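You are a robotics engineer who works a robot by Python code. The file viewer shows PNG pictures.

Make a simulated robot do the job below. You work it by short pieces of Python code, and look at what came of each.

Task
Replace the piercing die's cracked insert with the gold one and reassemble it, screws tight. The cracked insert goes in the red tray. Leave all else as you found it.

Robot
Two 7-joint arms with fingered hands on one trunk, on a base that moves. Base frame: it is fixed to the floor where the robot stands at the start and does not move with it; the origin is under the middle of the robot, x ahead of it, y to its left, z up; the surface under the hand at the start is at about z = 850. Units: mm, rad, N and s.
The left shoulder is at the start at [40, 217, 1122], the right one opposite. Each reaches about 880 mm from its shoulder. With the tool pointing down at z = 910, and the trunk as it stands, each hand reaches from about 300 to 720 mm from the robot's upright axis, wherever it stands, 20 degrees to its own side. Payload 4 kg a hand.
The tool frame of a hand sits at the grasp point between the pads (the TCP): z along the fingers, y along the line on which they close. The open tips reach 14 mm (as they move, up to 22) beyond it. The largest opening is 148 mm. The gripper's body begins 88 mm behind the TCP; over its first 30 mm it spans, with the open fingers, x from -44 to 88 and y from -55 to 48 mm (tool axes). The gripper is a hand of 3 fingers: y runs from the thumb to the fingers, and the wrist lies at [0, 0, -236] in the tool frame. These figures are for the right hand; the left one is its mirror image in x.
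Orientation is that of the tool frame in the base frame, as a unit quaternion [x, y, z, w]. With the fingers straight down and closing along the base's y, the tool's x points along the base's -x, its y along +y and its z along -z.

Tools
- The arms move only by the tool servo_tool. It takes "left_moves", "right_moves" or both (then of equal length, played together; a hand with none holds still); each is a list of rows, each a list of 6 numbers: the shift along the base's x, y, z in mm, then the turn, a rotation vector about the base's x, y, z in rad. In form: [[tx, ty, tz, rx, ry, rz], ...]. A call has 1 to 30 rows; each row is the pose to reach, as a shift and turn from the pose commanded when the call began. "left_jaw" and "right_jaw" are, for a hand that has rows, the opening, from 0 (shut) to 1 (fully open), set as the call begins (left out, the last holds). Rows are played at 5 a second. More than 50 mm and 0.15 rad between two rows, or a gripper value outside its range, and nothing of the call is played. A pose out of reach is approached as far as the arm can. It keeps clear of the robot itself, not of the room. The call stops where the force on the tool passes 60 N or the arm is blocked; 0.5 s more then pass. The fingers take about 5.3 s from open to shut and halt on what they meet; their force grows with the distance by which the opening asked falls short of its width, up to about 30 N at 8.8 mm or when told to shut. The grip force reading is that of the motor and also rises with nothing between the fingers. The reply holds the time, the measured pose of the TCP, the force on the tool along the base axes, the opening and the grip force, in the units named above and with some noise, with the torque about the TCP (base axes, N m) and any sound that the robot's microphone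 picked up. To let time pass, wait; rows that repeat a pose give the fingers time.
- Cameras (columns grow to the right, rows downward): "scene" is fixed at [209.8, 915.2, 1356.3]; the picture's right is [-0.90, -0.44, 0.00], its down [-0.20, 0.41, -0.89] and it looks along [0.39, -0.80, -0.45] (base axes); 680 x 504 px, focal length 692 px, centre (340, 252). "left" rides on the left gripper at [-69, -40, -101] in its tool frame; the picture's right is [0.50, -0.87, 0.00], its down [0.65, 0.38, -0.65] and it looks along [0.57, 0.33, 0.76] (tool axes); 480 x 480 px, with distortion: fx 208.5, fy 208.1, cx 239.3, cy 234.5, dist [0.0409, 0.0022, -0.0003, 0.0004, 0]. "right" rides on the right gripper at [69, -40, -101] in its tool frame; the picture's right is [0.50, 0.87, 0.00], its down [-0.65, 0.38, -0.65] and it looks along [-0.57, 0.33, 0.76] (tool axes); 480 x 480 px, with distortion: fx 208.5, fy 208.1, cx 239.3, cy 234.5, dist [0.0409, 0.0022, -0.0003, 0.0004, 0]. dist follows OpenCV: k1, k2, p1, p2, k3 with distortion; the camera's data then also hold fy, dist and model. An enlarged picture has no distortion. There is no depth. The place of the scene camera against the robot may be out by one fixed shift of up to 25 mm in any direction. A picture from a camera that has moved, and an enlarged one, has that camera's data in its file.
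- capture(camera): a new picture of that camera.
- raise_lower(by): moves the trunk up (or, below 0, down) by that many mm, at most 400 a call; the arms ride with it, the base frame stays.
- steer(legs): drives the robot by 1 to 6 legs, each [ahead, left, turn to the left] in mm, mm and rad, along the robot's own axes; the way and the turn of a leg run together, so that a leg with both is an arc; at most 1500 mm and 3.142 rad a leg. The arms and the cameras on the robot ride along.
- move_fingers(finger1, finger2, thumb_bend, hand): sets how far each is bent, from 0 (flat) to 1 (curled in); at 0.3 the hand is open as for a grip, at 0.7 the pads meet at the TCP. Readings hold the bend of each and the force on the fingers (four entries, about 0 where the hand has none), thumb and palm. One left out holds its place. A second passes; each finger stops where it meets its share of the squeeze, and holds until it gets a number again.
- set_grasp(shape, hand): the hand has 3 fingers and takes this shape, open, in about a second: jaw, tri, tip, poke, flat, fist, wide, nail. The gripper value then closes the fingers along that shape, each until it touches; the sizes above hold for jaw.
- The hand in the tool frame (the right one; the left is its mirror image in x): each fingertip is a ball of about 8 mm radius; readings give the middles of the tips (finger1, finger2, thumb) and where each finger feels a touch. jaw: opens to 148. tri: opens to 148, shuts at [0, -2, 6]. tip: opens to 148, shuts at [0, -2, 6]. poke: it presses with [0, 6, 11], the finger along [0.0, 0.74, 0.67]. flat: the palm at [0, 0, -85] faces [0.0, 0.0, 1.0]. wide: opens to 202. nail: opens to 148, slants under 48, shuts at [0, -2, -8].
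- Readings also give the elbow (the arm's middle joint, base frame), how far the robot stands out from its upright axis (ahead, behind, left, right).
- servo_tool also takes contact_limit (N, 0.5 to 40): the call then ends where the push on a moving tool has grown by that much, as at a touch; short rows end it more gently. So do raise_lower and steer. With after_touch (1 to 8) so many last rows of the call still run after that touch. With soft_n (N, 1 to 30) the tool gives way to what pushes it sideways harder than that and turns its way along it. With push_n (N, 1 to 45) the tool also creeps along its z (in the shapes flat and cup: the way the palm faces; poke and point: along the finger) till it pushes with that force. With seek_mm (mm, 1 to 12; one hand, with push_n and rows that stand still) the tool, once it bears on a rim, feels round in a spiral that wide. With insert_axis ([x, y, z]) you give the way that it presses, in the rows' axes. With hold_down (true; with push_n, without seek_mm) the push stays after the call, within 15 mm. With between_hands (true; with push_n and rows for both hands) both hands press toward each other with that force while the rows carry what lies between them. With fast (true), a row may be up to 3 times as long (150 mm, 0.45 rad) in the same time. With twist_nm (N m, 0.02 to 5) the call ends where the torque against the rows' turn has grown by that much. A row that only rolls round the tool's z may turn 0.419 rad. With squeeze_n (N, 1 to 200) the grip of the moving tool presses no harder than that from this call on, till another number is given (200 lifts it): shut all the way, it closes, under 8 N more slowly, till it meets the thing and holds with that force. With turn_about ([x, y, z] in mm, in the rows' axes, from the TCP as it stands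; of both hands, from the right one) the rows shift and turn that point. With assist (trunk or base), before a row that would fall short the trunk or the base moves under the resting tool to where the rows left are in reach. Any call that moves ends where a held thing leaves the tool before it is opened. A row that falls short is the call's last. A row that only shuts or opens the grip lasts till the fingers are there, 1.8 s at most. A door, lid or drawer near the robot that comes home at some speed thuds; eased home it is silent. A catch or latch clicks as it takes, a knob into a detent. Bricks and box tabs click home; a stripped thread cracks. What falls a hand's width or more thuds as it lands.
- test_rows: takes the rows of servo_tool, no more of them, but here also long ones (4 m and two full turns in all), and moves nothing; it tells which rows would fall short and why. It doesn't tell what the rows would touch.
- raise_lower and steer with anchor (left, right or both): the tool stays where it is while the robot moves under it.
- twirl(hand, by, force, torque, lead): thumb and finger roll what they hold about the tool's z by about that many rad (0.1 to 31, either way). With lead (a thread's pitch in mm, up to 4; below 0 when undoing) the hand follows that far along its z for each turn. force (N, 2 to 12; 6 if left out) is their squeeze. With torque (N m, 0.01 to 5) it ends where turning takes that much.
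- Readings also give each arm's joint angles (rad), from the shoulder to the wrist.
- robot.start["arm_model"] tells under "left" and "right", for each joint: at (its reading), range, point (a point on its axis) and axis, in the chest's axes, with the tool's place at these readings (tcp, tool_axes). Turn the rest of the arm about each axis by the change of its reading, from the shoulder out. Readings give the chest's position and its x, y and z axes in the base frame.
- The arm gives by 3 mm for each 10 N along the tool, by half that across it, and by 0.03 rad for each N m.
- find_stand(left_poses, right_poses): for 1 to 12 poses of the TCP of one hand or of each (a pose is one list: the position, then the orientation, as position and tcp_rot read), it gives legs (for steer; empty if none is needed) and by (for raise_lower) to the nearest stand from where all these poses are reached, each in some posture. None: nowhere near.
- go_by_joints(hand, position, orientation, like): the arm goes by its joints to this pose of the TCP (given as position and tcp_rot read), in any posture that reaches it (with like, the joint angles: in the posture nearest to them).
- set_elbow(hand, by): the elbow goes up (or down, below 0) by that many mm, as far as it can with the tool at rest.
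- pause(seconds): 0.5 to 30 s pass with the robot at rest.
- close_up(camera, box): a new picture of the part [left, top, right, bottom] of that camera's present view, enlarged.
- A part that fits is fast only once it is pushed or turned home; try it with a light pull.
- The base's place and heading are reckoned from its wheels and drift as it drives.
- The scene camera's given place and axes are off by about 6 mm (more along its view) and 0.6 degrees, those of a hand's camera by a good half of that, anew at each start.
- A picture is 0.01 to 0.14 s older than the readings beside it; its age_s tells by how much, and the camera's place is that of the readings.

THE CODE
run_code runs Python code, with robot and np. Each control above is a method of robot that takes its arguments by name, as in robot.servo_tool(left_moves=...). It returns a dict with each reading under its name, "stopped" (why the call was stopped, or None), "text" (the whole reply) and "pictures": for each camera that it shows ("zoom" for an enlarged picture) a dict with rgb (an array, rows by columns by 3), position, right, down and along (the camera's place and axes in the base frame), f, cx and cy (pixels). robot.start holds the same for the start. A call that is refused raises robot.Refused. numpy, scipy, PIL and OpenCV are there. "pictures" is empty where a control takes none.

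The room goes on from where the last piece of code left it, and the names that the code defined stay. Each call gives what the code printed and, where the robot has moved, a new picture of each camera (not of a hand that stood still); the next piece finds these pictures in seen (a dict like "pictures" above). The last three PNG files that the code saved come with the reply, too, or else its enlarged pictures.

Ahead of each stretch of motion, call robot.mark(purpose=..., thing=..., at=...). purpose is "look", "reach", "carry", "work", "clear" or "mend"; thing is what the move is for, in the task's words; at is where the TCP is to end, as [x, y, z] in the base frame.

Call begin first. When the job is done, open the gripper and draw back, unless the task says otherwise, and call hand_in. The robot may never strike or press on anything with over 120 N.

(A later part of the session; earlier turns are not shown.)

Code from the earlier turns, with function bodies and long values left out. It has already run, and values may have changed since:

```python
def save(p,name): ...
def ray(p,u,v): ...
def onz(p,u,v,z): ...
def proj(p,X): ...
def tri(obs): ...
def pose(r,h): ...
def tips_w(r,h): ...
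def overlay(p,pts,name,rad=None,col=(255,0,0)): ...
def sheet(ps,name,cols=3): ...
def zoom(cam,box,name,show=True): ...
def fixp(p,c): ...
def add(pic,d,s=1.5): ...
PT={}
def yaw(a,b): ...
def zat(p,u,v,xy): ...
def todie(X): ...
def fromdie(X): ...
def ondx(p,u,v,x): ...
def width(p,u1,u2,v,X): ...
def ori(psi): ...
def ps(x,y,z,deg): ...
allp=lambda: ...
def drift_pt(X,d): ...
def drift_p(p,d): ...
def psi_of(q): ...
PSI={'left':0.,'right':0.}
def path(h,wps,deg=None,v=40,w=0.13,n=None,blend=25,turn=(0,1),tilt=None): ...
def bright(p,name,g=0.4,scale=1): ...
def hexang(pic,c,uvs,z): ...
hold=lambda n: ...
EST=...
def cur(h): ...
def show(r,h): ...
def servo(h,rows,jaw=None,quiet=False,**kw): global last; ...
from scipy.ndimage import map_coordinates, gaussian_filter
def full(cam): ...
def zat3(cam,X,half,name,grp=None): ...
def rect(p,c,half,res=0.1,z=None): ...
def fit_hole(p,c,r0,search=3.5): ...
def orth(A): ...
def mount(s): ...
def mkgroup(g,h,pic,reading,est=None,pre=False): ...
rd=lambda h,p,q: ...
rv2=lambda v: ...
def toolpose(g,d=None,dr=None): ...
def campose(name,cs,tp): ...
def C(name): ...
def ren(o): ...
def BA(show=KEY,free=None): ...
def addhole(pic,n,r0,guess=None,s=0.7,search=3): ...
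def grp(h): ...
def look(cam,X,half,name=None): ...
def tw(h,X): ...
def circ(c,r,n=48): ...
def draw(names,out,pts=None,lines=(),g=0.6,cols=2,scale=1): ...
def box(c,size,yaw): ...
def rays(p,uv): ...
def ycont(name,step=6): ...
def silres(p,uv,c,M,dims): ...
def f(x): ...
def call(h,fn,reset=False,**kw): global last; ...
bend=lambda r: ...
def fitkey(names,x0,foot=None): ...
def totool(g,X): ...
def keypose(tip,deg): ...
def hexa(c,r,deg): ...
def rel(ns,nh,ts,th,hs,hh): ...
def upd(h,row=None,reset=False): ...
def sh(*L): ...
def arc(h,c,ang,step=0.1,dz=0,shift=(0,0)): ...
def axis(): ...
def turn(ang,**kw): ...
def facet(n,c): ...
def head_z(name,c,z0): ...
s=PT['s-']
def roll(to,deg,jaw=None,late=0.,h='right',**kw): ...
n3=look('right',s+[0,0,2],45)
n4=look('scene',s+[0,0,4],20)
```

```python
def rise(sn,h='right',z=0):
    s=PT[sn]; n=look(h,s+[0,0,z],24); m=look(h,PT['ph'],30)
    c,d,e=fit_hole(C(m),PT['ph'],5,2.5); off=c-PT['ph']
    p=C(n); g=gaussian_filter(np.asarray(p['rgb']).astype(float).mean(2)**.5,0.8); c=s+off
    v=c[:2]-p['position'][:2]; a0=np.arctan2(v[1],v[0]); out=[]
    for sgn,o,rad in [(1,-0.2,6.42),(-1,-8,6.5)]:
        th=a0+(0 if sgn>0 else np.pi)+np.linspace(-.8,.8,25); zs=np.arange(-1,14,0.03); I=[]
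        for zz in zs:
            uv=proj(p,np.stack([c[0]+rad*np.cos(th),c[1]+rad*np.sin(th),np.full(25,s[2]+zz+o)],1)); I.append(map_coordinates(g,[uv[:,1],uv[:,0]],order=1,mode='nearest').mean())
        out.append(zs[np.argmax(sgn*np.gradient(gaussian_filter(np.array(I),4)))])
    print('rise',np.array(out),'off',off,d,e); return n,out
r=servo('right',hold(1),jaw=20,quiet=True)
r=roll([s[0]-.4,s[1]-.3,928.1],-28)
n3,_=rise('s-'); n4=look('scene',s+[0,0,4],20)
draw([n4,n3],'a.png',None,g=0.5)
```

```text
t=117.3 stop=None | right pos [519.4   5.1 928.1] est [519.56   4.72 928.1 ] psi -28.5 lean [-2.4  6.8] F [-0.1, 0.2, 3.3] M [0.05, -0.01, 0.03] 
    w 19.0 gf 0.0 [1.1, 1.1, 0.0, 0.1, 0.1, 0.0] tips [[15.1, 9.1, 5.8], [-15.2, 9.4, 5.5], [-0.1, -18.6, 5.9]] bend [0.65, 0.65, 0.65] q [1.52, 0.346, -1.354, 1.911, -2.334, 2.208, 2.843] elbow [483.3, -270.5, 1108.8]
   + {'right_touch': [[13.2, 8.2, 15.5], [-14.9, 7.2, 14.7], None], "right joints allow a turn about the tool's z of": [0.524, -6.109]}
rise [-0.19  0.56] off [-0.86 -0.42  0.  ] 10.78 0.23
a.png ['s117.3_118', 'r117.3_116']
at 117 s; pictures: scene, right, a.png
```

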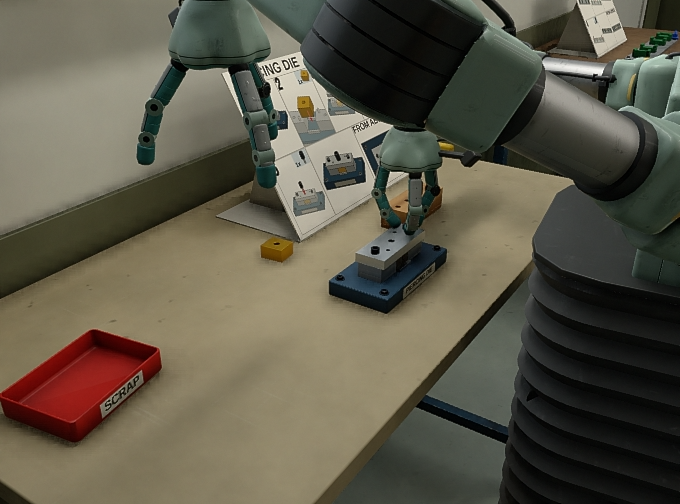

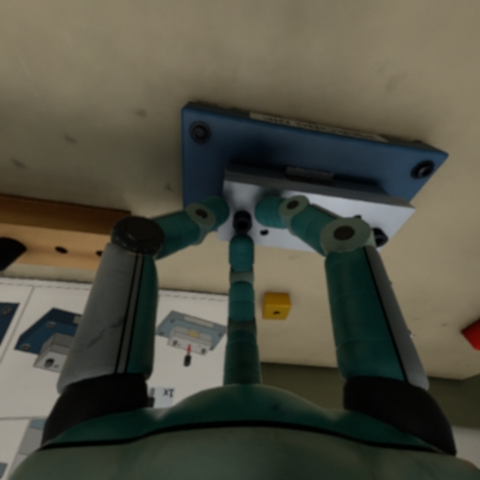

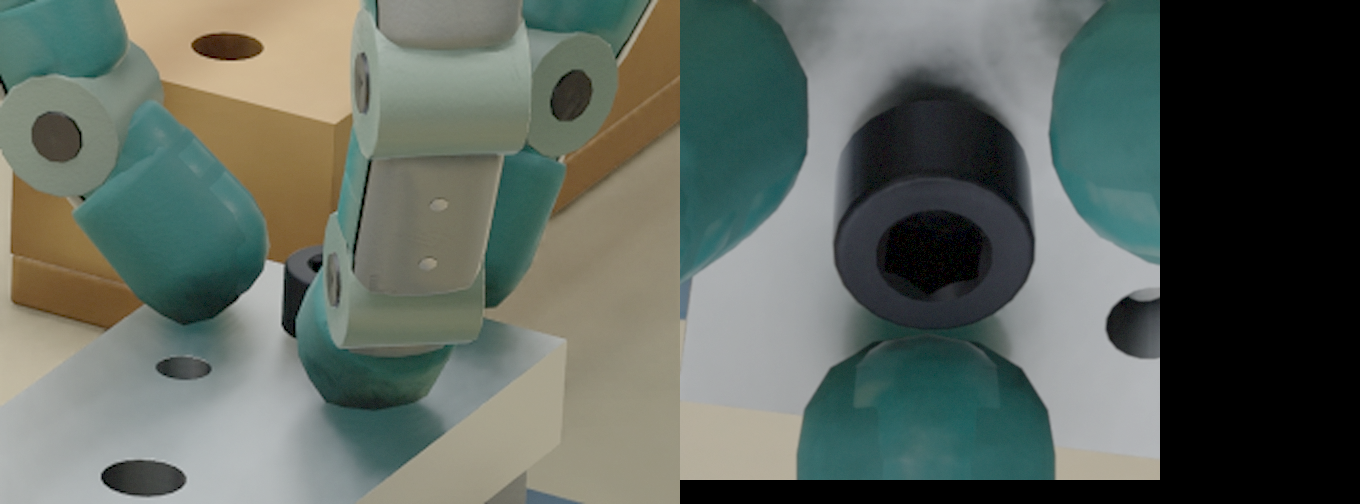

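```python
def rise(sn,name=None):
    s=PT[sn]; n=name or look('scene',s+[0,0,4],14); p=C(n); g=gaussian_filter(np.asarray(p['rgb']).astype(float).max(2)**.5,0.8)
    v=s[:2]-p['position'][:2]; a0=np.arctan2(v[1],v[0]); zs=np.arange(-1,14,0.03)
    def prof(th,rad,o):
        return np.gradient(gaussian_filter(np.array([map_coordinates(g,proj(p,np.stack([s[0]+rad*np.cos(th),s[1]+rad*np.sin(th),np.full(len(th),s[2]+zz+o)],1)).T[::-1],order=1,mode='nearest').mean() for zz in zs]),4))
    t=np.linspace(.25,.8,15); a=prof(a0+t,6.35,-0.1); b=-prof(a0+np.pi-t,6.5,-8)
    return n,np.array([zs[a.argmax()],zs[b.argmax()]])
print(rise('s-','s_sm'),rise('s-','s66.3_98'),rise('s-','s117.3_118'),rise('s+','s_sp'))
def stroke(sn,z0,z1,a1,a0,sq=4,tw=0.3,back=True,zb=None):
    s=PT[sn]
    r=servo('right',hold(1),jaw=0,squeeze_n=sq,quiet=True); w0=r['right_gripper_width']
    r=roll([s[0],s[1],z1],a1,twist_nm=tw,quiet=True); st_=r['stopped']
    print('  end',r['right_position'],'psi %.0f'%np.degrees(PSI['right']),'w',w0,r['right_gripper_width'],'F',r['right_force'],'M',r['right_moment'],r['right_finger forces'],r.get('right_touch'),st_,{k:v for k,v in r.items() if 'sound' in k or 'heard' in k})
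    if st_ or not back: return st_
    r=servo('right',hold(1),jaw=20,quiet=True)
    r=roll([s[0],s[1]-.6,z1 if zb is None else zb],a0,quiet=True); print('  start',r['right_position'],r['right_finger forces'])
ns=[]
for z in [928.8,929.2]:
    if stroke('s-',0,z,305,-12): break
    n,o=rise('s-'); print(o); ns.append(n)
draw(ns,'a.png',g=.5)
```

```text
('s_sm', array([ 9.95, -0.01])) ('s66.3_98', array([0.05, 0.08])) ('s117.3_118', array([ 1.55, 11.36])) ('s_sp', array([-0.07,  0.05]))
  end [520.8, 3.9, 927.7] psi 305 w 11.8 11.9 F [-2.5, 1.6, 0.9] M [-0.01, 0.02, -0.01] [3.5, 0.9, 0.1, 0.1, 3.8, 0.0] [[5.9, 1.5, 5.5], [-3.9, 2.2, 4.9], [-0.1, -7.9, 4.2]] None {}
  start [519.2, 2.5, 930.5] [0.0, 0.0, 0.0, 0.1, 0.0, 0.1]
[0.38 1.1 ]
  end [520.1, 3.2, 930.1] psi 305 w 8.9 9.0 F [0.0, 0.5, 2.6] M [-0.02, 0.0, 0.0] [3.9, 3.9, 0.0, 0.0, 3.7, 0.1] [[6.4, 2.8, 5.8], [-4.8, 3.2, 7.4], [0.1, -4.6, 5.8]] None {}
  start [518.9, 3.9, 929.2] [0.0, 0.1, 0.0, 0.1, 0.1, 0.0]
[1.46 1.13]
a.png ['s127.1_119', 's136.9_120']
at 137 s; pictures: scene, right, a.png
```

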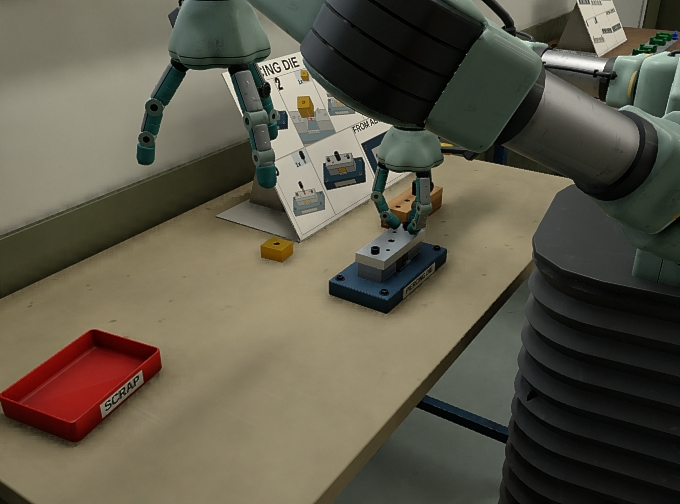

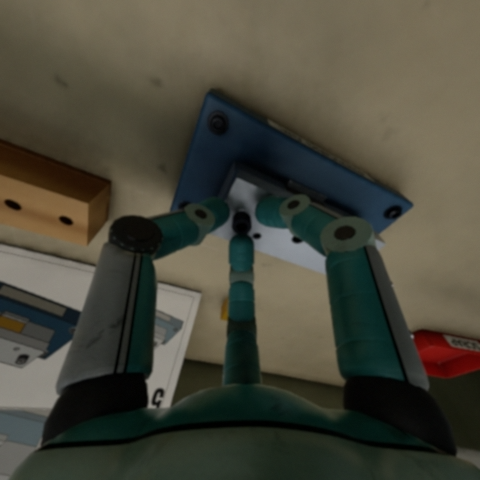

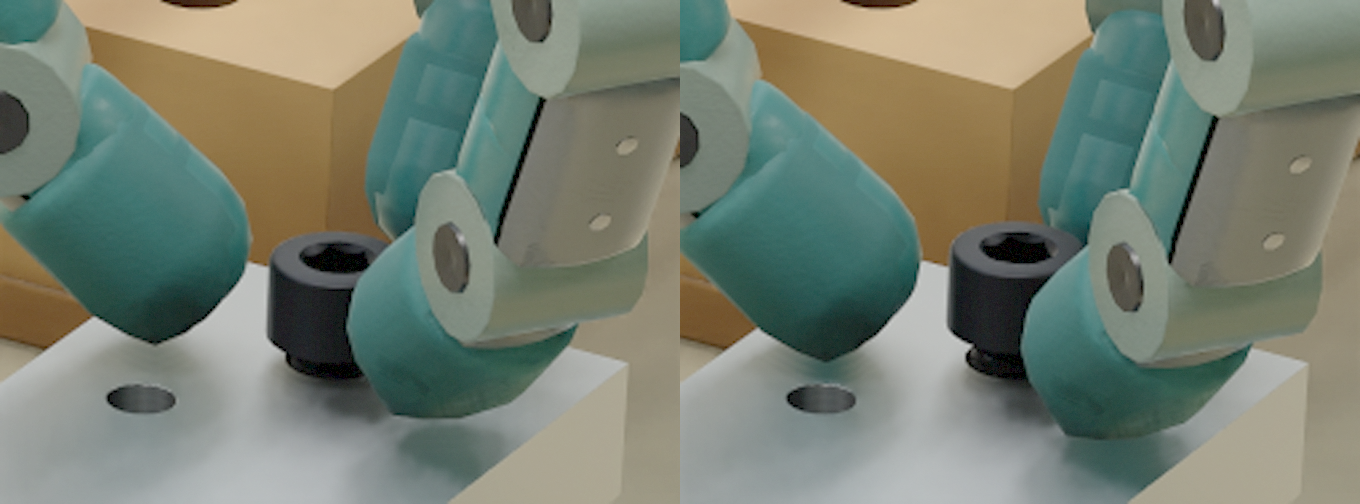

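```python
def rise(sn,name=None):
    s=PT[sn]; n=name or look('scene',s+[0,0,4],14); p=C(n); g=gaussian_filter(np.asarray(p['rgb']).astype(float).max(2),0.6)
    v=s[:2]-p['position'][:2]; a0=np.arctan2(v[1],v[0]); zs=np.arange(-1.5,16,0.03); out=[]
    for th in a0+np.linspace(-.1,.8,13):
        I=map_coordinates(g,proj(p,np.stack([np.full(len(zs),s[0]+6.35*np.cos(th)),np.full(len(zs),s[1]+6.35*np.sin(th)),s[2]+zs-.1],1)).T[::-1],order=1,mode='nearest')
        k=np.argmax(I>42); lo,hi=I[max(0,k-12)],I[min(len(I)-1,k+14)]; k=max(0,k-12)+np.argmax(I[max(0,k-12):]>(lo+hi)/2); out.append(zs[k])
    return n,round(float(np.median(out)),2)
print([rise('s-',n) for n in ['s_sm','s66.3_98','s89.1_109','s127.1_119','s136.9_120']],rise('s+','s_sp'))
stroke('s-',0,930.2,272,-12,back=False)
n0=look('scene',s+[0,0,4],14)
r=servo('right',sh([0,0,1.5],[0,0,3],[0,0,3]))
n1=look('scene',s+[0,0,4],14)
draw([n0,n1],'a.png',g=.5)
```

```text
[('s_sm', -0.15), ('s66.3_98', 0.0), ('s89.1_109', 0.06), ('s127.1_119', 1.59), ('s136.9_120', -1.14)] ('s_sp', -0.03)
  end [521.7, 3.4, 931.0] psi 272 w 8.9 8.9 F [-1.5, 0.0, -0.3] M [0.0, 0.01, -0.01] [2.4, 1.6, 0.0, 0.1, 2.9, 0.1] [[6.1, 1.3, 7.2], [-4.6, 2.0, 7.1], [0.0, -6.3, 6.5]] None {}
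t=142.7 stop=None | right pos [520.4   4.  933.6] est [520.95   3.72 933.71] psi -88.1 lean [-2.83 -0.05] F [1.5, 1.0, 0.7] M [0.02, 0.01, 0.01] 
    w 9.0 gf 3.1 [2.4, 1.7, 0.1, 0.0, 2.2, 0.1] tips [[11.4, 5.1, 5.7], [-9.9, 6.4, 6.1], [0.2, -11.5, 5.1]] bend [0.68, 0.68, 0.67] q [1.937, 0.325, -1.878, 1.906, -1.747, 1.536, -2.138] elbow [462.9, -263.6, 1240.7]
   + {'right_touch': [[6.5, 1.3, 8.2], [-4.3, 2.1, 8.3], [0.3, -5.9, 7.5]], "right joints allow a turn about the tool's z of": [5.76, -0.873]}
a.png ['s141.6_121', 's142.7_122']
at 143 s; pictures: scene, right, a.png
```

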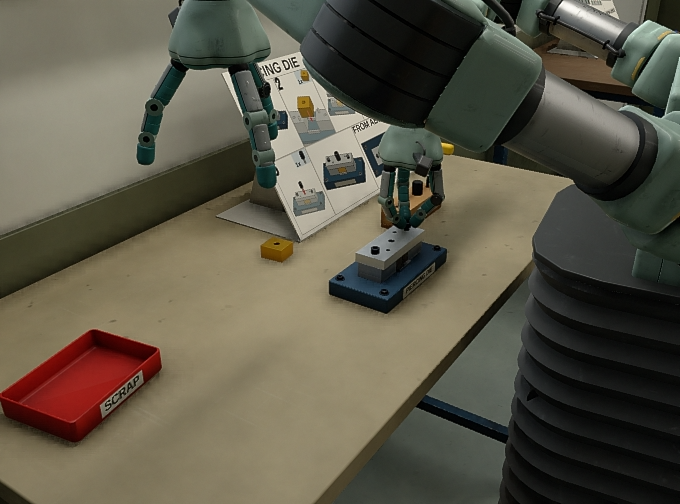

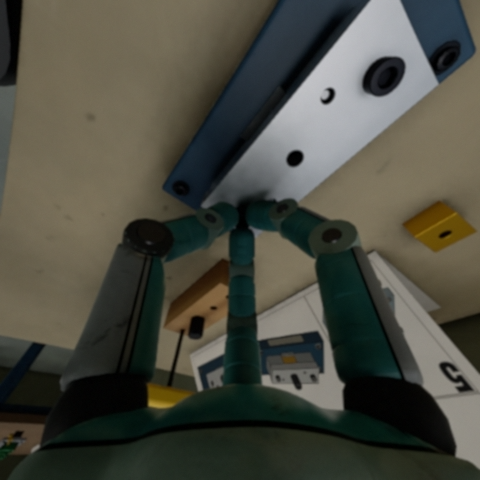

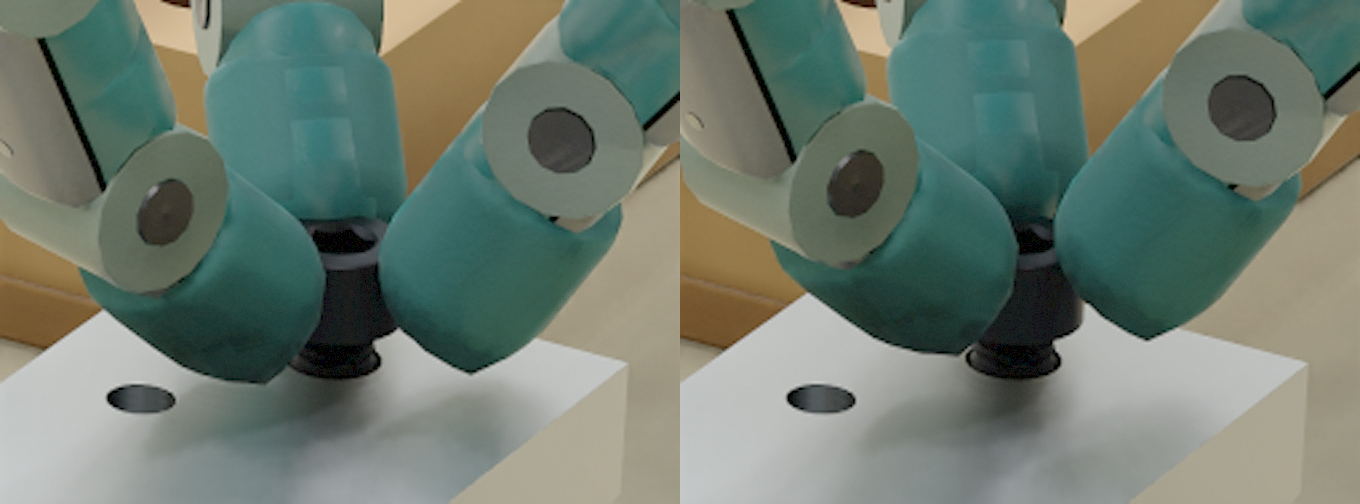

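```python
r=servo('right',hold(1),jaw=20,quiet=True)
r=roll([s[0]+.5,s[1]-.6,929],-32,quiet=True)
stroke('s-',0,930.4,275,-12,back=False,sq=5)
n0=look('scene',s+[0,0,4],14)
r=servo('right',sh([0,0,1],[0,0,2],[0,0,2]))
n1=look('scene',s+[0,0,4],14)
draw([n0,n1],'a.png',g=.5)
```

```text
end [518.9, 1.8, 930.8] psi 275 w 8.3 5.4 F [-1.3, -2.6, 0.4] M [-0.01, -0.01, -0.01] [4.0, 4.5, 0.0, 0.1, 5.3, 0.0] [[6.5, 4.4, 6.9], [-5.5, 4.0, 7.0], [-1.2, -5.0, 8.1]] None {}
t=152.7 stop=None | right pos [520.3   3.5 930.9] est [520.08   3.24 931.26] psi -84.7 lean [-4.17 -1.61] F [-1.2, -3.3, -0.7] M [-0.03, -0.01, -0.03] 
    w 6.0 gf 5.2 [3.8, 4.6, 0.1, 0.0, 5.5, 0.1] tips [[10.7, 6.9, 5.0], [-10.5, 6.6, 5.9], [-0.5, -8.6, 6.5]] bend [0.67, 0.68, 0.69] q [1.941, 0.321, -1.887, 1.909, -1.74, 1.527, -2.19] elbow [464.2, -263.8, 1240.8]
   + {'right_touch': [[6.8, 3.8, 5.8], [-4.6, 4.9, 7.1], [0.3, -5.6, 7.5]], "right joints allow a turn about the tool's z of": [5.76, -0.698]}
a.png ['s151.9_123', 's152.7_124']
at 153 s; pictures: scene, right, a.png
```

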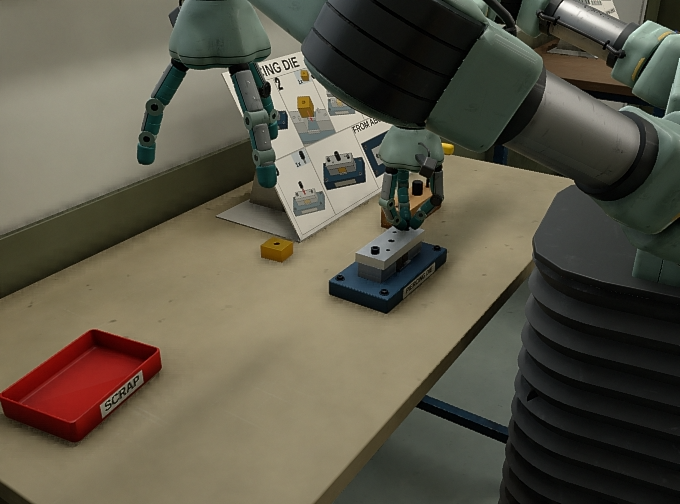

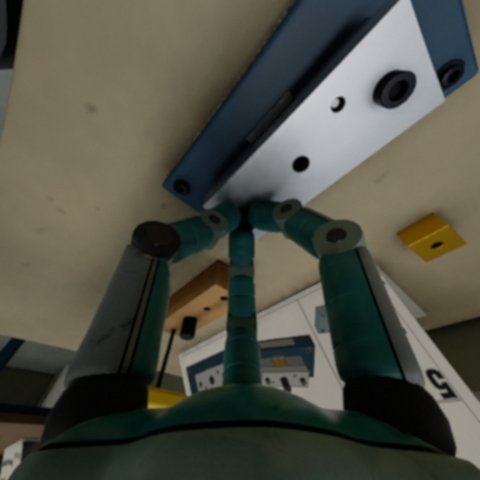

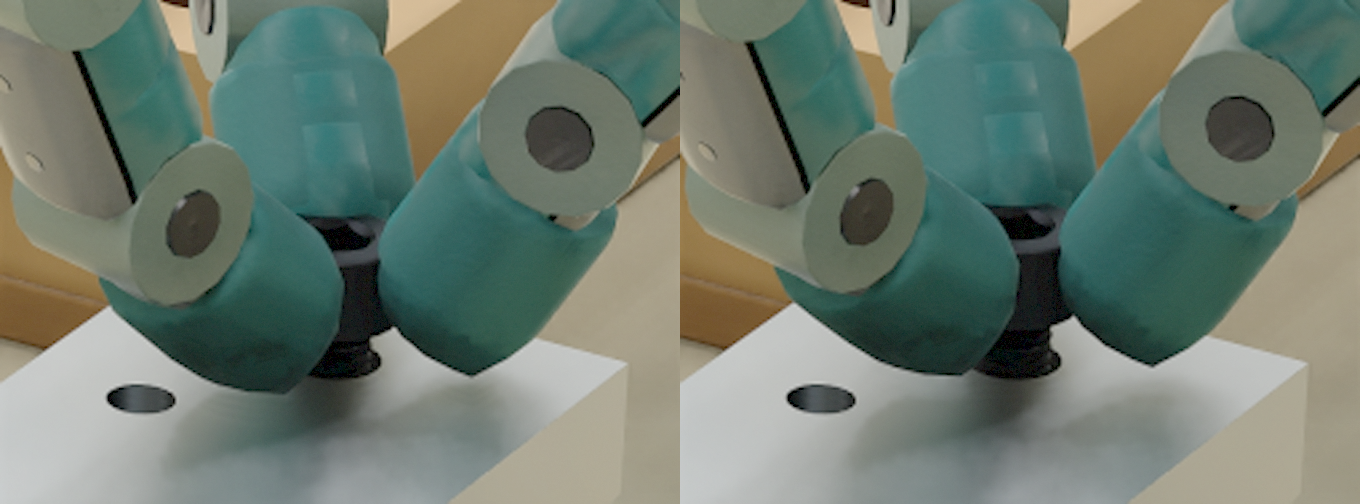

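```python
def hop(to,deg,up,h='right',jaw=None,**kw):
    "lift, cross over and come down, rolling the wrist on the way"
    p0,q0,a0=cur(h); to=np.array(to,float); da=np.radians(deg)-a0; n=max(10,int(np.ceil(abs(da)/0.40))+3)
    rows=np.array(path(h,[[p0[0],p0[1],up],[to[0],to[1],up],to],n=n,blend=6)); m=len(rows)
    k=np.ones(m); k[0]=k[-1]=.3; u=np.cumsum(k)/k.sum(); rows[:,3:]=0; rows[:,5]=da*u
    r=servo(h,rows.tolist(),jaw=jaw,**kw); PSI[h]=a0+da; cur(h); return r
robot.mark(purpose='clear',thing='screws',at=[520,3,950])
r=servo('right',sh([0,-.5,-1.2]),jaw=22,quiet=True)
sp=PT['s+']
robot.mark(purpose='reach',thing='screws',at=[sp[0],sp[1],928])
r=hop([sp[0],sp[1]-1,928.6],-28,951)
n0=look('scene',s+[0,0,4],14); n1=look('right',sp,45)
draw([n0,n1],'a.png',[sp,tw('right',[0,0,6])],g=.5)
```

```text
Traceback (most recent call last):
  File "code57", line 12, in <module>
    r=hop([sp[0],sp[1]-1,928.6],-28,951)
  File "code57", line 7, in hop
    r=servo(h,rows.tolist(),jaw=jaw,**kw); PSI[h]=a0+da; cur(h); return r
  File "code17", line 28, in servo
    last=robot.servo_tool(**a,**kw); LOG.append({k:v for k,v in last.items() if k!='pictures'})
Refused: row 2 steps farther than a row can; nothing moved
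at 154 s; pictures: scene, right
```

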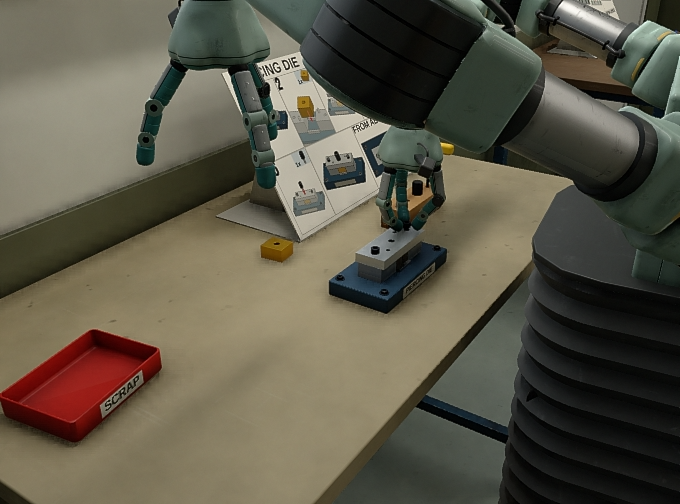

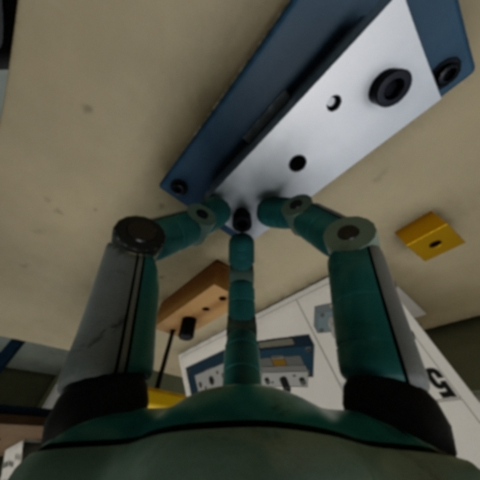

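```python
def hop(to,deg,up,h='right',jaw=None,**kw):
    "lift, cross over and come down, rolling the wrist on the way"
    p0,q0,a0=cur(h); to=np.array(to,float); da=np.radians(deg)-a0; n0=max(10,int(np.ceil(abs(da)/0.40))+3)
    for n,a in [(n,da) for n in range(n0,31,2)]+[(30,da),(30,np.clip(da,-4.2,4.2))]:
        rows=np.array(path(h,[[p0[0],p0[1],up],[to[0],to[1],up],to],n=n,blend=6)); m=len(rows)
        k=np.ones(m); k[0]=k[-1]=.3; u=np.cumsum(k)/k.sum(); rows[:,3:]=0; rows[:,5]=a*u
        try: r=servo(h,rows.tolist(),jaw=jaw,**kw)
        except robot.Refused: continue
        PSI[h]=a0+a; cur(h); print('rows',n,a)
        return r if a==da else roll(to,deg,h=h)
r=hop([sp[0],sp[1]-1,928.6],-28,951)
n0=look('scene',s+[0,0,4],14); n1=look('right',sp,45)
draw([n0,n1],'a.png',[sp,tw('right',[0,0,6])],g=.5)
```

```text
t=160.1 stop=None | right pos [532.2  94.4 928.1] est [532.43  94.72 928.19] psi 34.2 lean [-5.73 -1.76] F [0.6, -1.2, 0.0] M [0.0, -0.04, 0.03] 
    w 20.9 gf 0.0 [0.1, 0.0, 0.0, 0.0, 0.1, 0.0] tips [[17.5, 10.2, 5.1], [-15.6, 9.1, 5.8], [-0.4, -20.6, 5.8]] bend [0.64, 0.64, 0.64] q [1.705, 0.106, -1.595, 1.663, -2.04, 1.881, 1.922] elbow [493.8, -180.7, 1170.4]
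   + {"right joints allow a turn about the tool's z of": [1.571, -4.887]}
rows 30 -4.2
t=161.9 stop=None | right pos [532.6  97.2 929.9] est [532.93  96.74 929.36] psi -27.9 lean [-2.44  6.78] F [0.1, 0.3, -0.7] M [0.0, -0.01, -0.04] 
    w 20.9 gf 0.1 [0.0, 0.0, 0.0, 0.0, 0.1, 0.1] tips [[17.5, 10.2, 5.1], [-15.6, 9.1, 5.8], [-0.4, -20.6, 5.8]] bend [0.64, 0.64, 0.64] q [1.62, 0.103, -1.482, 1.66, -2.194, 2.028, 2.937] elbow [495.4, -181.5, 1141.3]
   + {"right joints allow a turn about the tool's z of": [0.524, -5.934]}
a.png ['s161.9_125', 'r161.9_126']
at 162 s; pictures: scene, right, a.png
```

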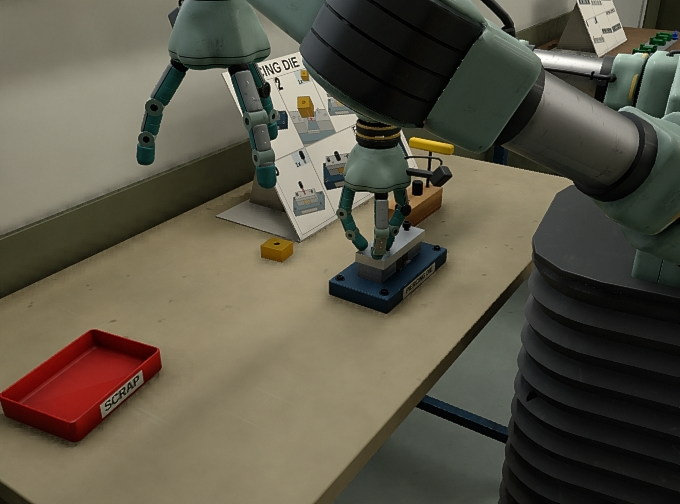

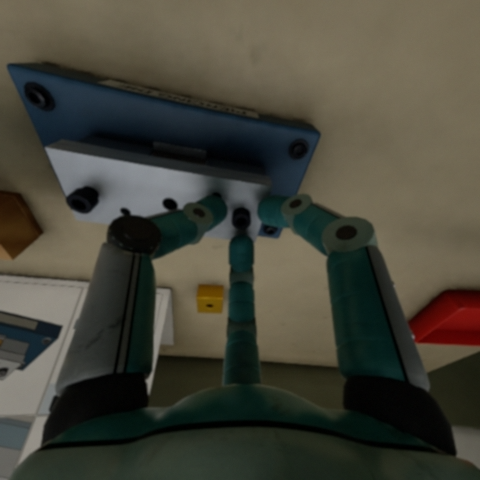

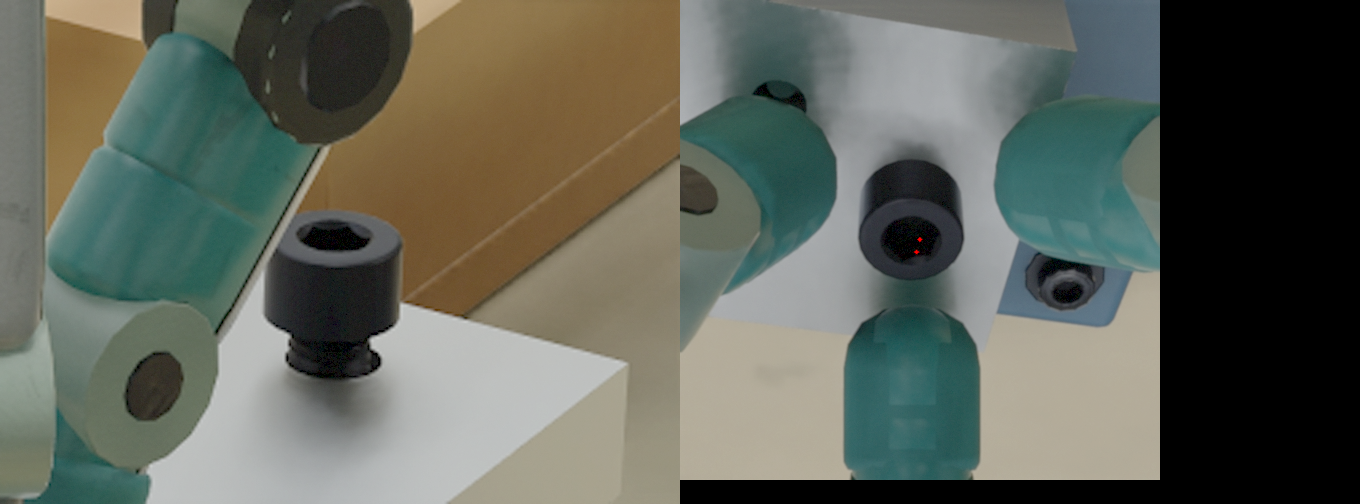

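```python
def stroke(sn,z0,z1,a1,a0,sq=4,tw=0.3,back=True,zb=None):
    s=PT[sn]; dz=np.clip(z0-EST['right'][0][2],-2,2) if z0 else 0
    r=servo('right',sh([0,0,dz]),jaw=0,squeeze_n=sq,quiet=True); w0=r['right_gripper_width']
    if w0<2: print('empty grip'); return 'empty'
    r=roll([s[0],s[1],z1],a1,twist_nm=tw,quiet=True); st_=r['stopped']
    print('  end',r['right_position'],'psi %.0f'%np.degrees(PSI['right']),'w',w0,r['right_gripper_width'],'F',r['right_force'],'M',r['right_moment'],r['right_finger forces'],r.get('right_touch'),st_,{k:v for k,v in r.items() if 'sound' in k or 'heard' in k})
    if st_ or not back: return st_
    r=servo('right',hold(1),jaw=20,quiet=True)
    r=roll([s[0],s[1]-.6,z1 if zb is None else zb],a0,quiet=True); print('  start',r['right_position'],r['right_finger forces'])
ns=[]
for z0,z1 in [(927.8,928.2),(928.3,928.7),(928.5,929.2),(928.8,929.8)]:
    if stroke('s+',z0,z1,305,-14,zb=z1-.6): break
    ns.append(look('scene',sp+[0,0,4],14))
draw(ns,'a.png',[sp+[0,0,k] for k in range(6)],g=.5)
```

```text
end [531.6, 97.0, 928.5] psi 305 w 2.9 6.7 F [0.9, -1.8, 3.3] M [-0.01, 0.01, -0.07] [4.3, 4.3, 0.0, 0.0, 4.9, 0.0] [[5.0, 3.1, 6.8], [-4.5, 2.5, 6.1], [0.0, -5.4, 5.9]] None {}
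  start [534.2, 97.3, 928.1] [0.0, 0.4, 0.0, 0.1, 0.2, 0.1]
  end [533.7, 96.6, 927.6] psi 305 w 8.7 7.2 F [-1.4, -1.0, 1.3] M [0.0, 0.01, -0.01] [4.0, 4.0, 0.1, 0.0, 4.2, 0.0] [[5.8, 3.3, 5.9], [-4.1, 2.9, 6.5], [-0.1, -6.2, 6.4]] None {}
  start [534.0, 97.1, 928.0] [0.0, 0.0, 0.0, 0.1, 0.0, 0.0]
  end [533.8, 97.7, 930.2] psi 305 w 9.2 9.5 F [-1.8, 0.2, 0.8] M [-0.02, 0.0, -0.02] [3.5, 2.2, 0.0, 0.0, 4.4, 0.1] [[5.0, 1.9, 6.1], [-5.1, 2.6, 4.6], [-0.3, -5.7, 6.3]] None {}
  start [534.4, 95.4, 929.1] [0.0, 0.0, 0.0, 0.0, 0.1, 0.0]
  end [532.1, 98.1, 929.8] psi 305 w 7.2 8.2 F [-2.1, -1.3, 3.3] M [-0.03, 0.0, -0.05] [2.3, 4.3, 0.0, 0.0, 6.3, 0.0] [[4.8, 2.9, 5.8], [-6.1, 4.2, 6.2], [-0.7, -5.4, 8.3]] None {}
  start [532.7, 95.2, 929.0] [0.0, 0.0, 0.1, 0.1, 0.0, 0.0]
a.png ['s172.2_127', 's181.6_128', 's190.8_129', 's200.5_130']
at 201 s; pictures: scene, right, a.png
```

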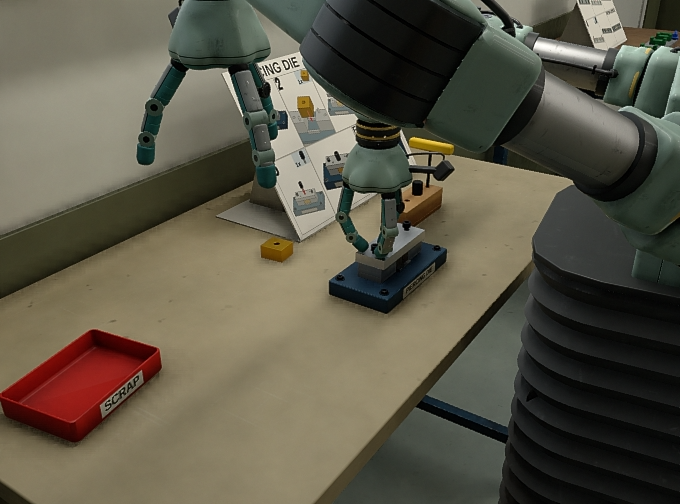

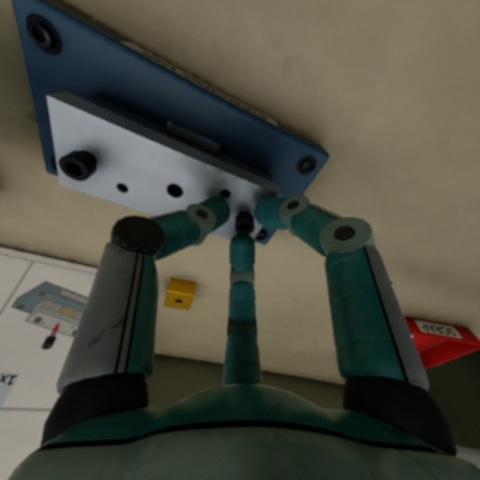

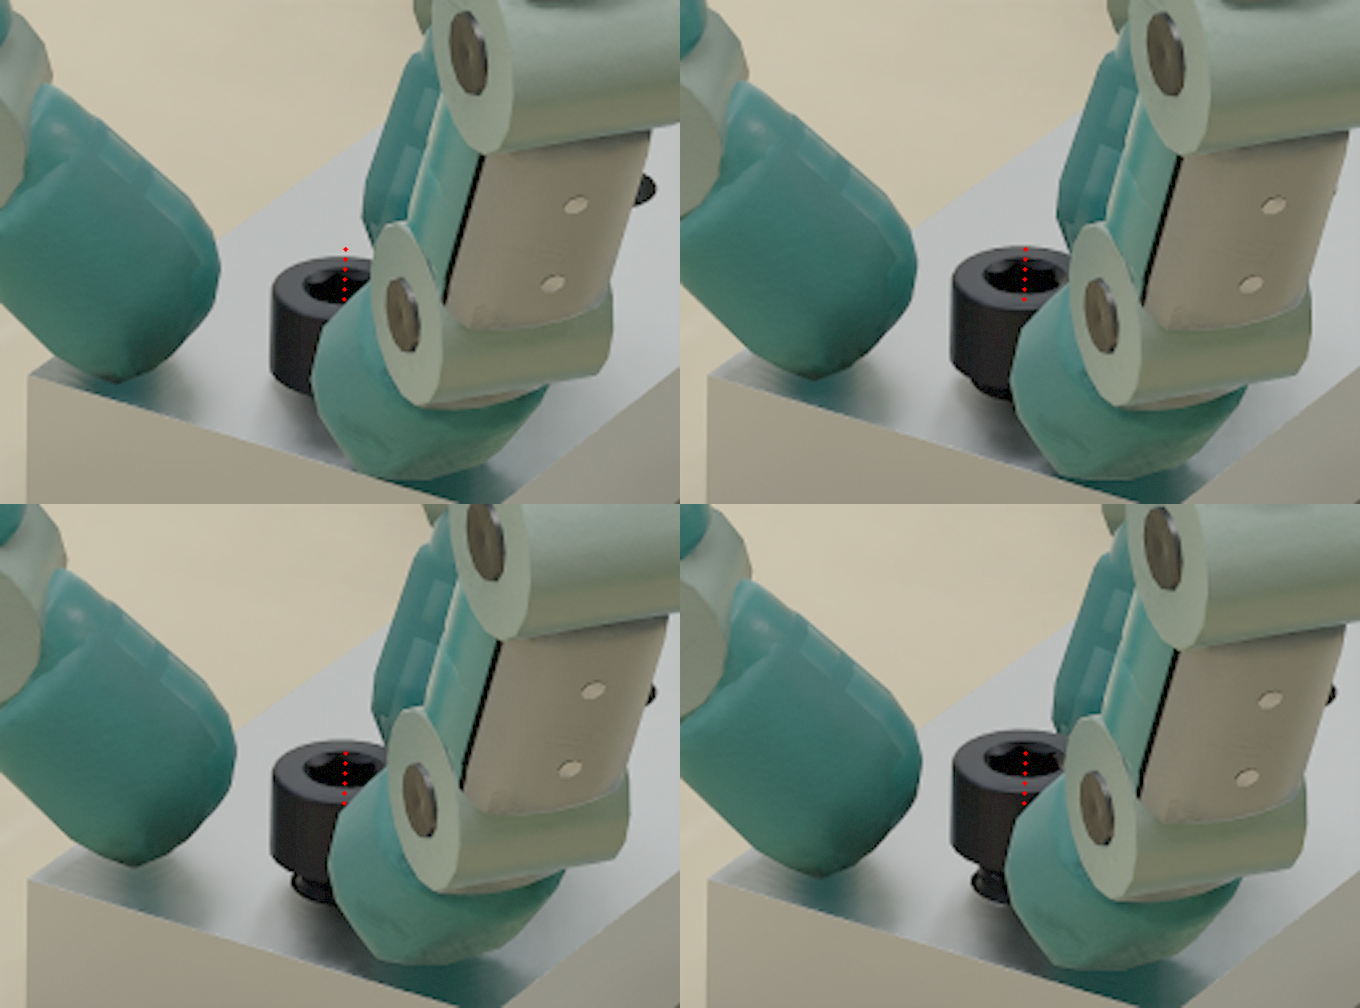

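```python
stroke('s+',929,930.6,282,-12,back=False,sq=5)
n0=look('scene',sp+[0,0,4],14)
r=servo('right',sh([0,0,1.2],[0,0,2.4],[0,0,2.4]))
n1=look('scene',sp+[0,0,4],14)
draw([n0,n1],'a.png',[sp+[0,0,k] for k in range(8)],g=.5)
```

```text
end [532.6, 96.7, 929.2] psi 282 w 8.8 9.5 F [-0.5, 0.2, 1.8] M [-0.01, 0.0, 0.02] [4.2, 4.5, 0.1, 0.1, 4.2, 0.0] [[5.6, 4.1, 6.4], [-5.3, 3.3, 5.8], [-0.2, -5.4, 5.3]] None {}
t=206.3 stop=None | right pos [534.6  97.2 931.9] est [533.6   96.98 931.92] psi -78.1 lean [-1.55  1.26] F [-1.5, -0.7, 0.3] M [-0.04, 0.0, 0.0] 
    w 9.5 gf 5.6 [4.2, 4.3, 0.0, 0.0, 3.9, 0.0] tips [[9.7, 4.6, 5.8], [-9.7, 6.2, 5.5], [0.5, -10.7, 5.3]] bend [0.68, 0.68, 0.67] q [1.932, 0.068, -1.883, 1.655, -1.66, 1.51, -2.318] elbow [475.2, -171.8, 1242.2]
   + {'right_touch': [[6.7, 2.5, 7.0], [-4.7, 2.8, 5.3], [-0.4, -5.8, 5.8]], "right joints allow a turn about the tool's z of": [5.934, -0.524]}
a.png ['s205.4_131', 's206.3_132']
at 206 s; pictures: scene, right, a.png
```

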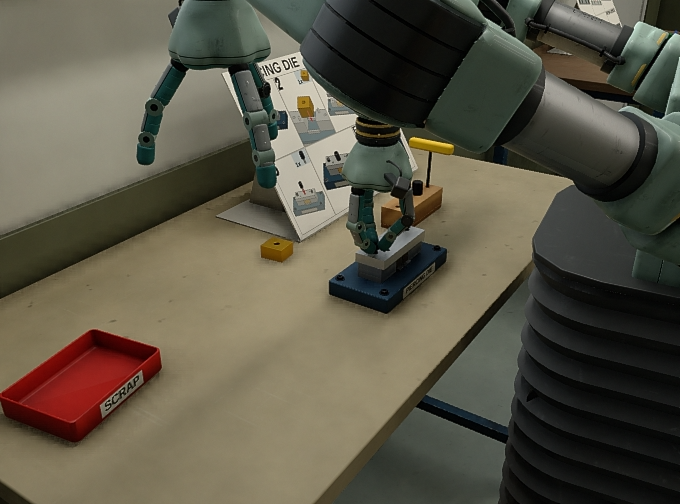

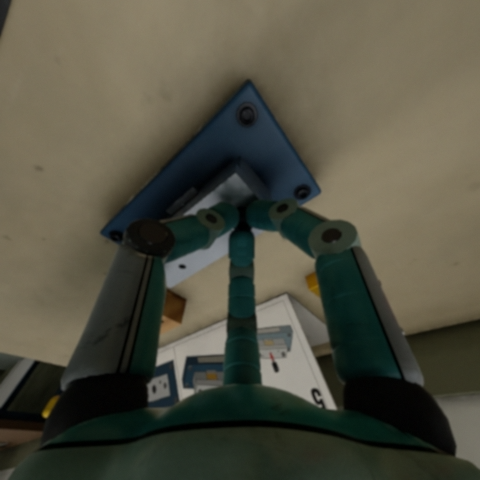

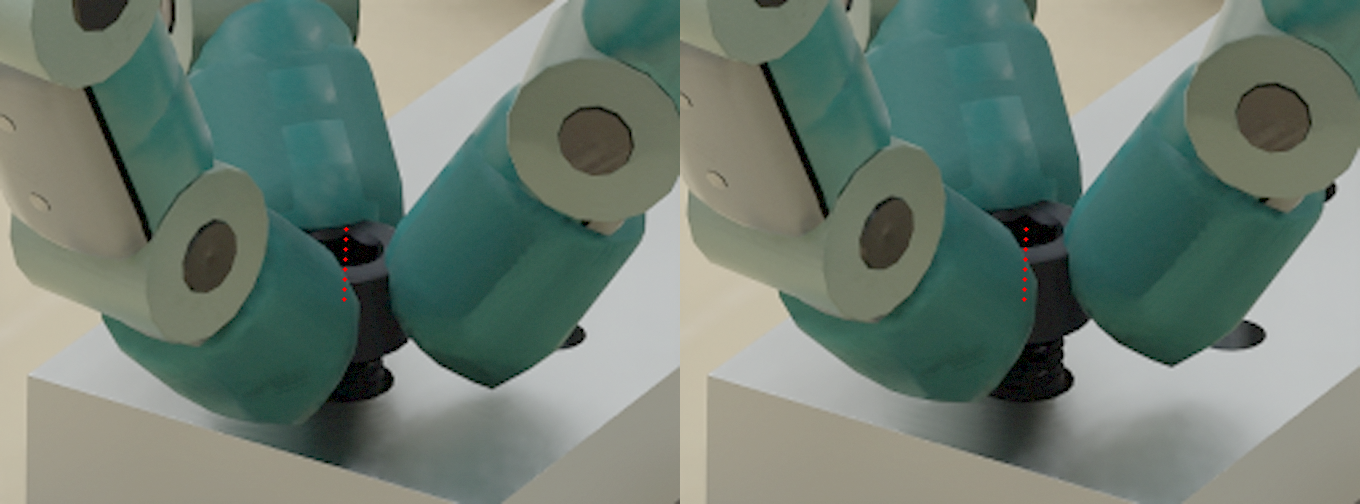

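```python
robot.mark(purpose='clear',thing='screws',at=[533,97,950])
r=servo('right',sh([0,0,-2]),jaw=24,quiet=True)
DC=np.r_[PT['ph'][:2],0]; DY=np.arctan2(*(PT['s+']-PT['s-'])[1::-1])-np.pi/2; print(DC,np.degrees(DY))
psi=270+np.degrees(DY); tg=DC+[0,0,905.8]-ori(np.radians(psi)).apply([0,-10.4,6]); p0=EST['right'][0].copy()
robot.mark(purpose='reach',thing='stripper plate of the piercing die',at=list(tg))
r=servo('right',sh([0,0,6],[0,0,15],[0,-2,21]),quiet=True)
r=servo('right',path('right',[[tg[0],tg[1],953],tg+[0,0,18]],psi,n=10,blend=12),jaw=92,quiet=True)
r=servo('right',path('right',[tg],psi,n=4),contact_limit=4)
n1=look('right',PT['ph'],100); n0=look('scene',PT['ph'],42)
draw([n0,n1],'a.png',None,g=.6)
```

```text
[526.87  50.61   0.  ] -7.876678862985525
t=212.3 stop=None | right pos [536.7  49.  911. ] est [537.    49.12 911.5 ] psi -97.9 lean [1.51 1.31] F [-0.6, 0.1, 0.5] M [0.03, -0.02, 0.0] 
    w 92.1 gf 0.0 [0.1, 0.0, 0.0, 0.0, 0.0, 0.1] tips [[45.8, 26.7, 6.4], [-47.0, 26.2, 5.8], [-0.2, -54.2, 5.5]] bend [0.45, 0.45, 0.45] q [1.904, 0.188, -1.918, 1.766, -1.721, 1.471, -1.958] elbow [477.2, -215.8, 1231.9]
   + {"right joints allow a turn about the tool's z of": [5.585, -1.047]}
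a.png ['s212.3_134', 'r212.3_133']
at 212 s; pictures: scene, right, a.png
```

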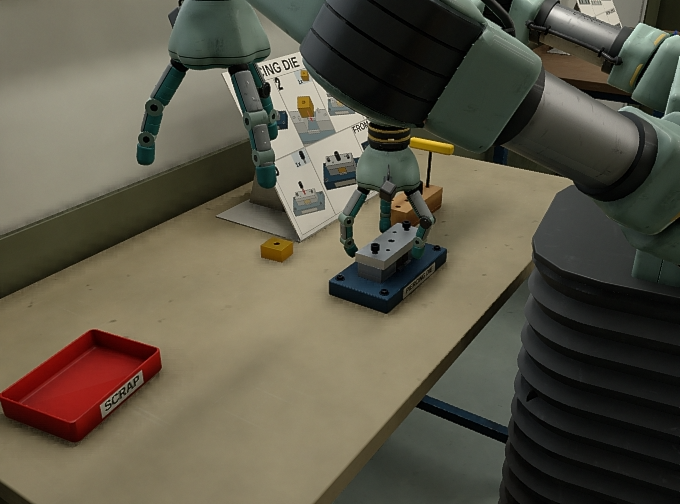

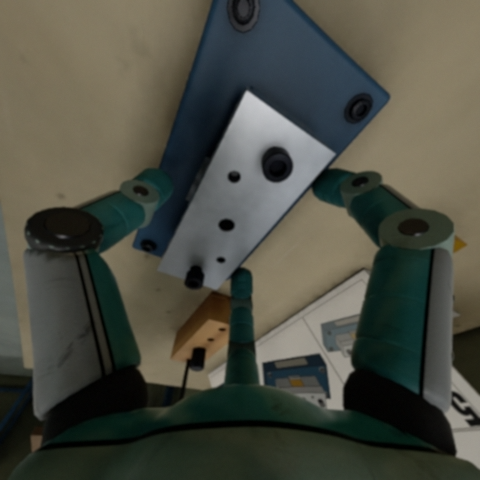

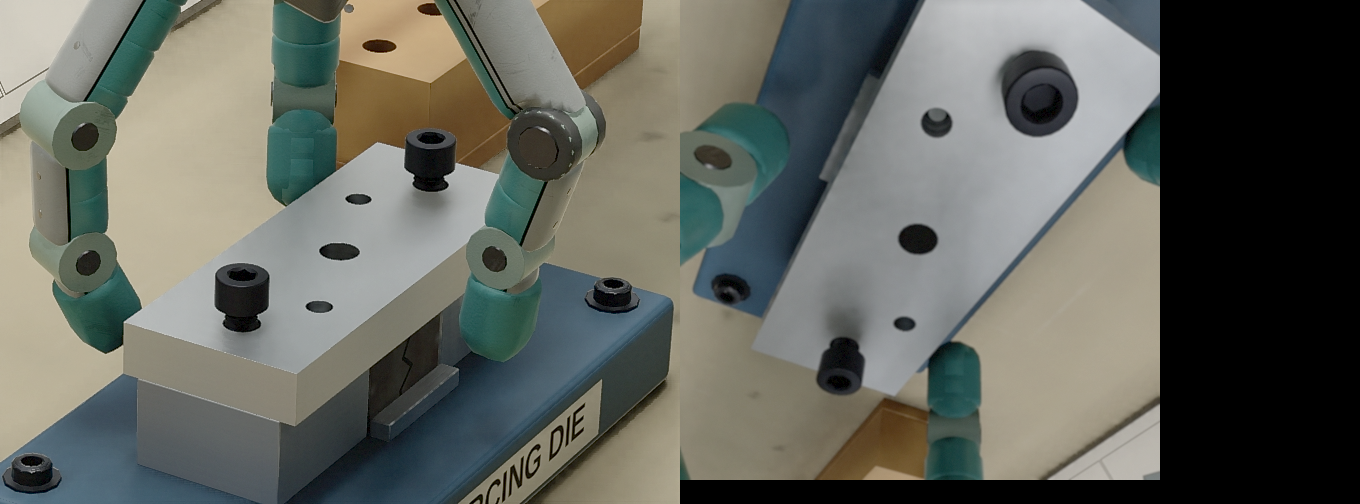

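```python
r=servo('right',hold(2),jaw=0,squeeze_n=18); print(r['right_force'])
n1=look('right',PT['ph'],100); n0=look('scene',PT['ph'],42)
draw([n0,n1],'a.png',None,g=.6)
```

```text
t=214.9 stop=None | right pos [538.1  48.2 910.5] est [537.32  48.85 911.21] psi -97.9 lean [1.51 1.31] F [0.75, 0.07, 0.03] M [0.03, 0.02, 0.04] 
    w 54.3 gf 18.2 [13.6, 11.6, 0.1, 0.0, 21.8, 0.1] tips [[17.5, 17.6, 2.8], [-19.2, 17.2, 3.0], [0.3, -41.4, 5.8]] bend [0.63, 0.62, 0.52] q [1.904, 0.187, -1.918, 1.765, -1.721, 1.471, -1.96] elbow [476.8, -213.6, 1230.3]
   + {'right_touch': [[16.6, 12.7, 3.4], [-18.9, 12.0, 3.1], [0.3, -35.2, 6.5]], "right joints allow a turn about the tool's z of": [5.585, -1.047]}
[3.3, -0.4, -0.1]
a.png ['s214.9_136', 'r214.9_135']
at 215 s; pictures: scene, right, a.png
```

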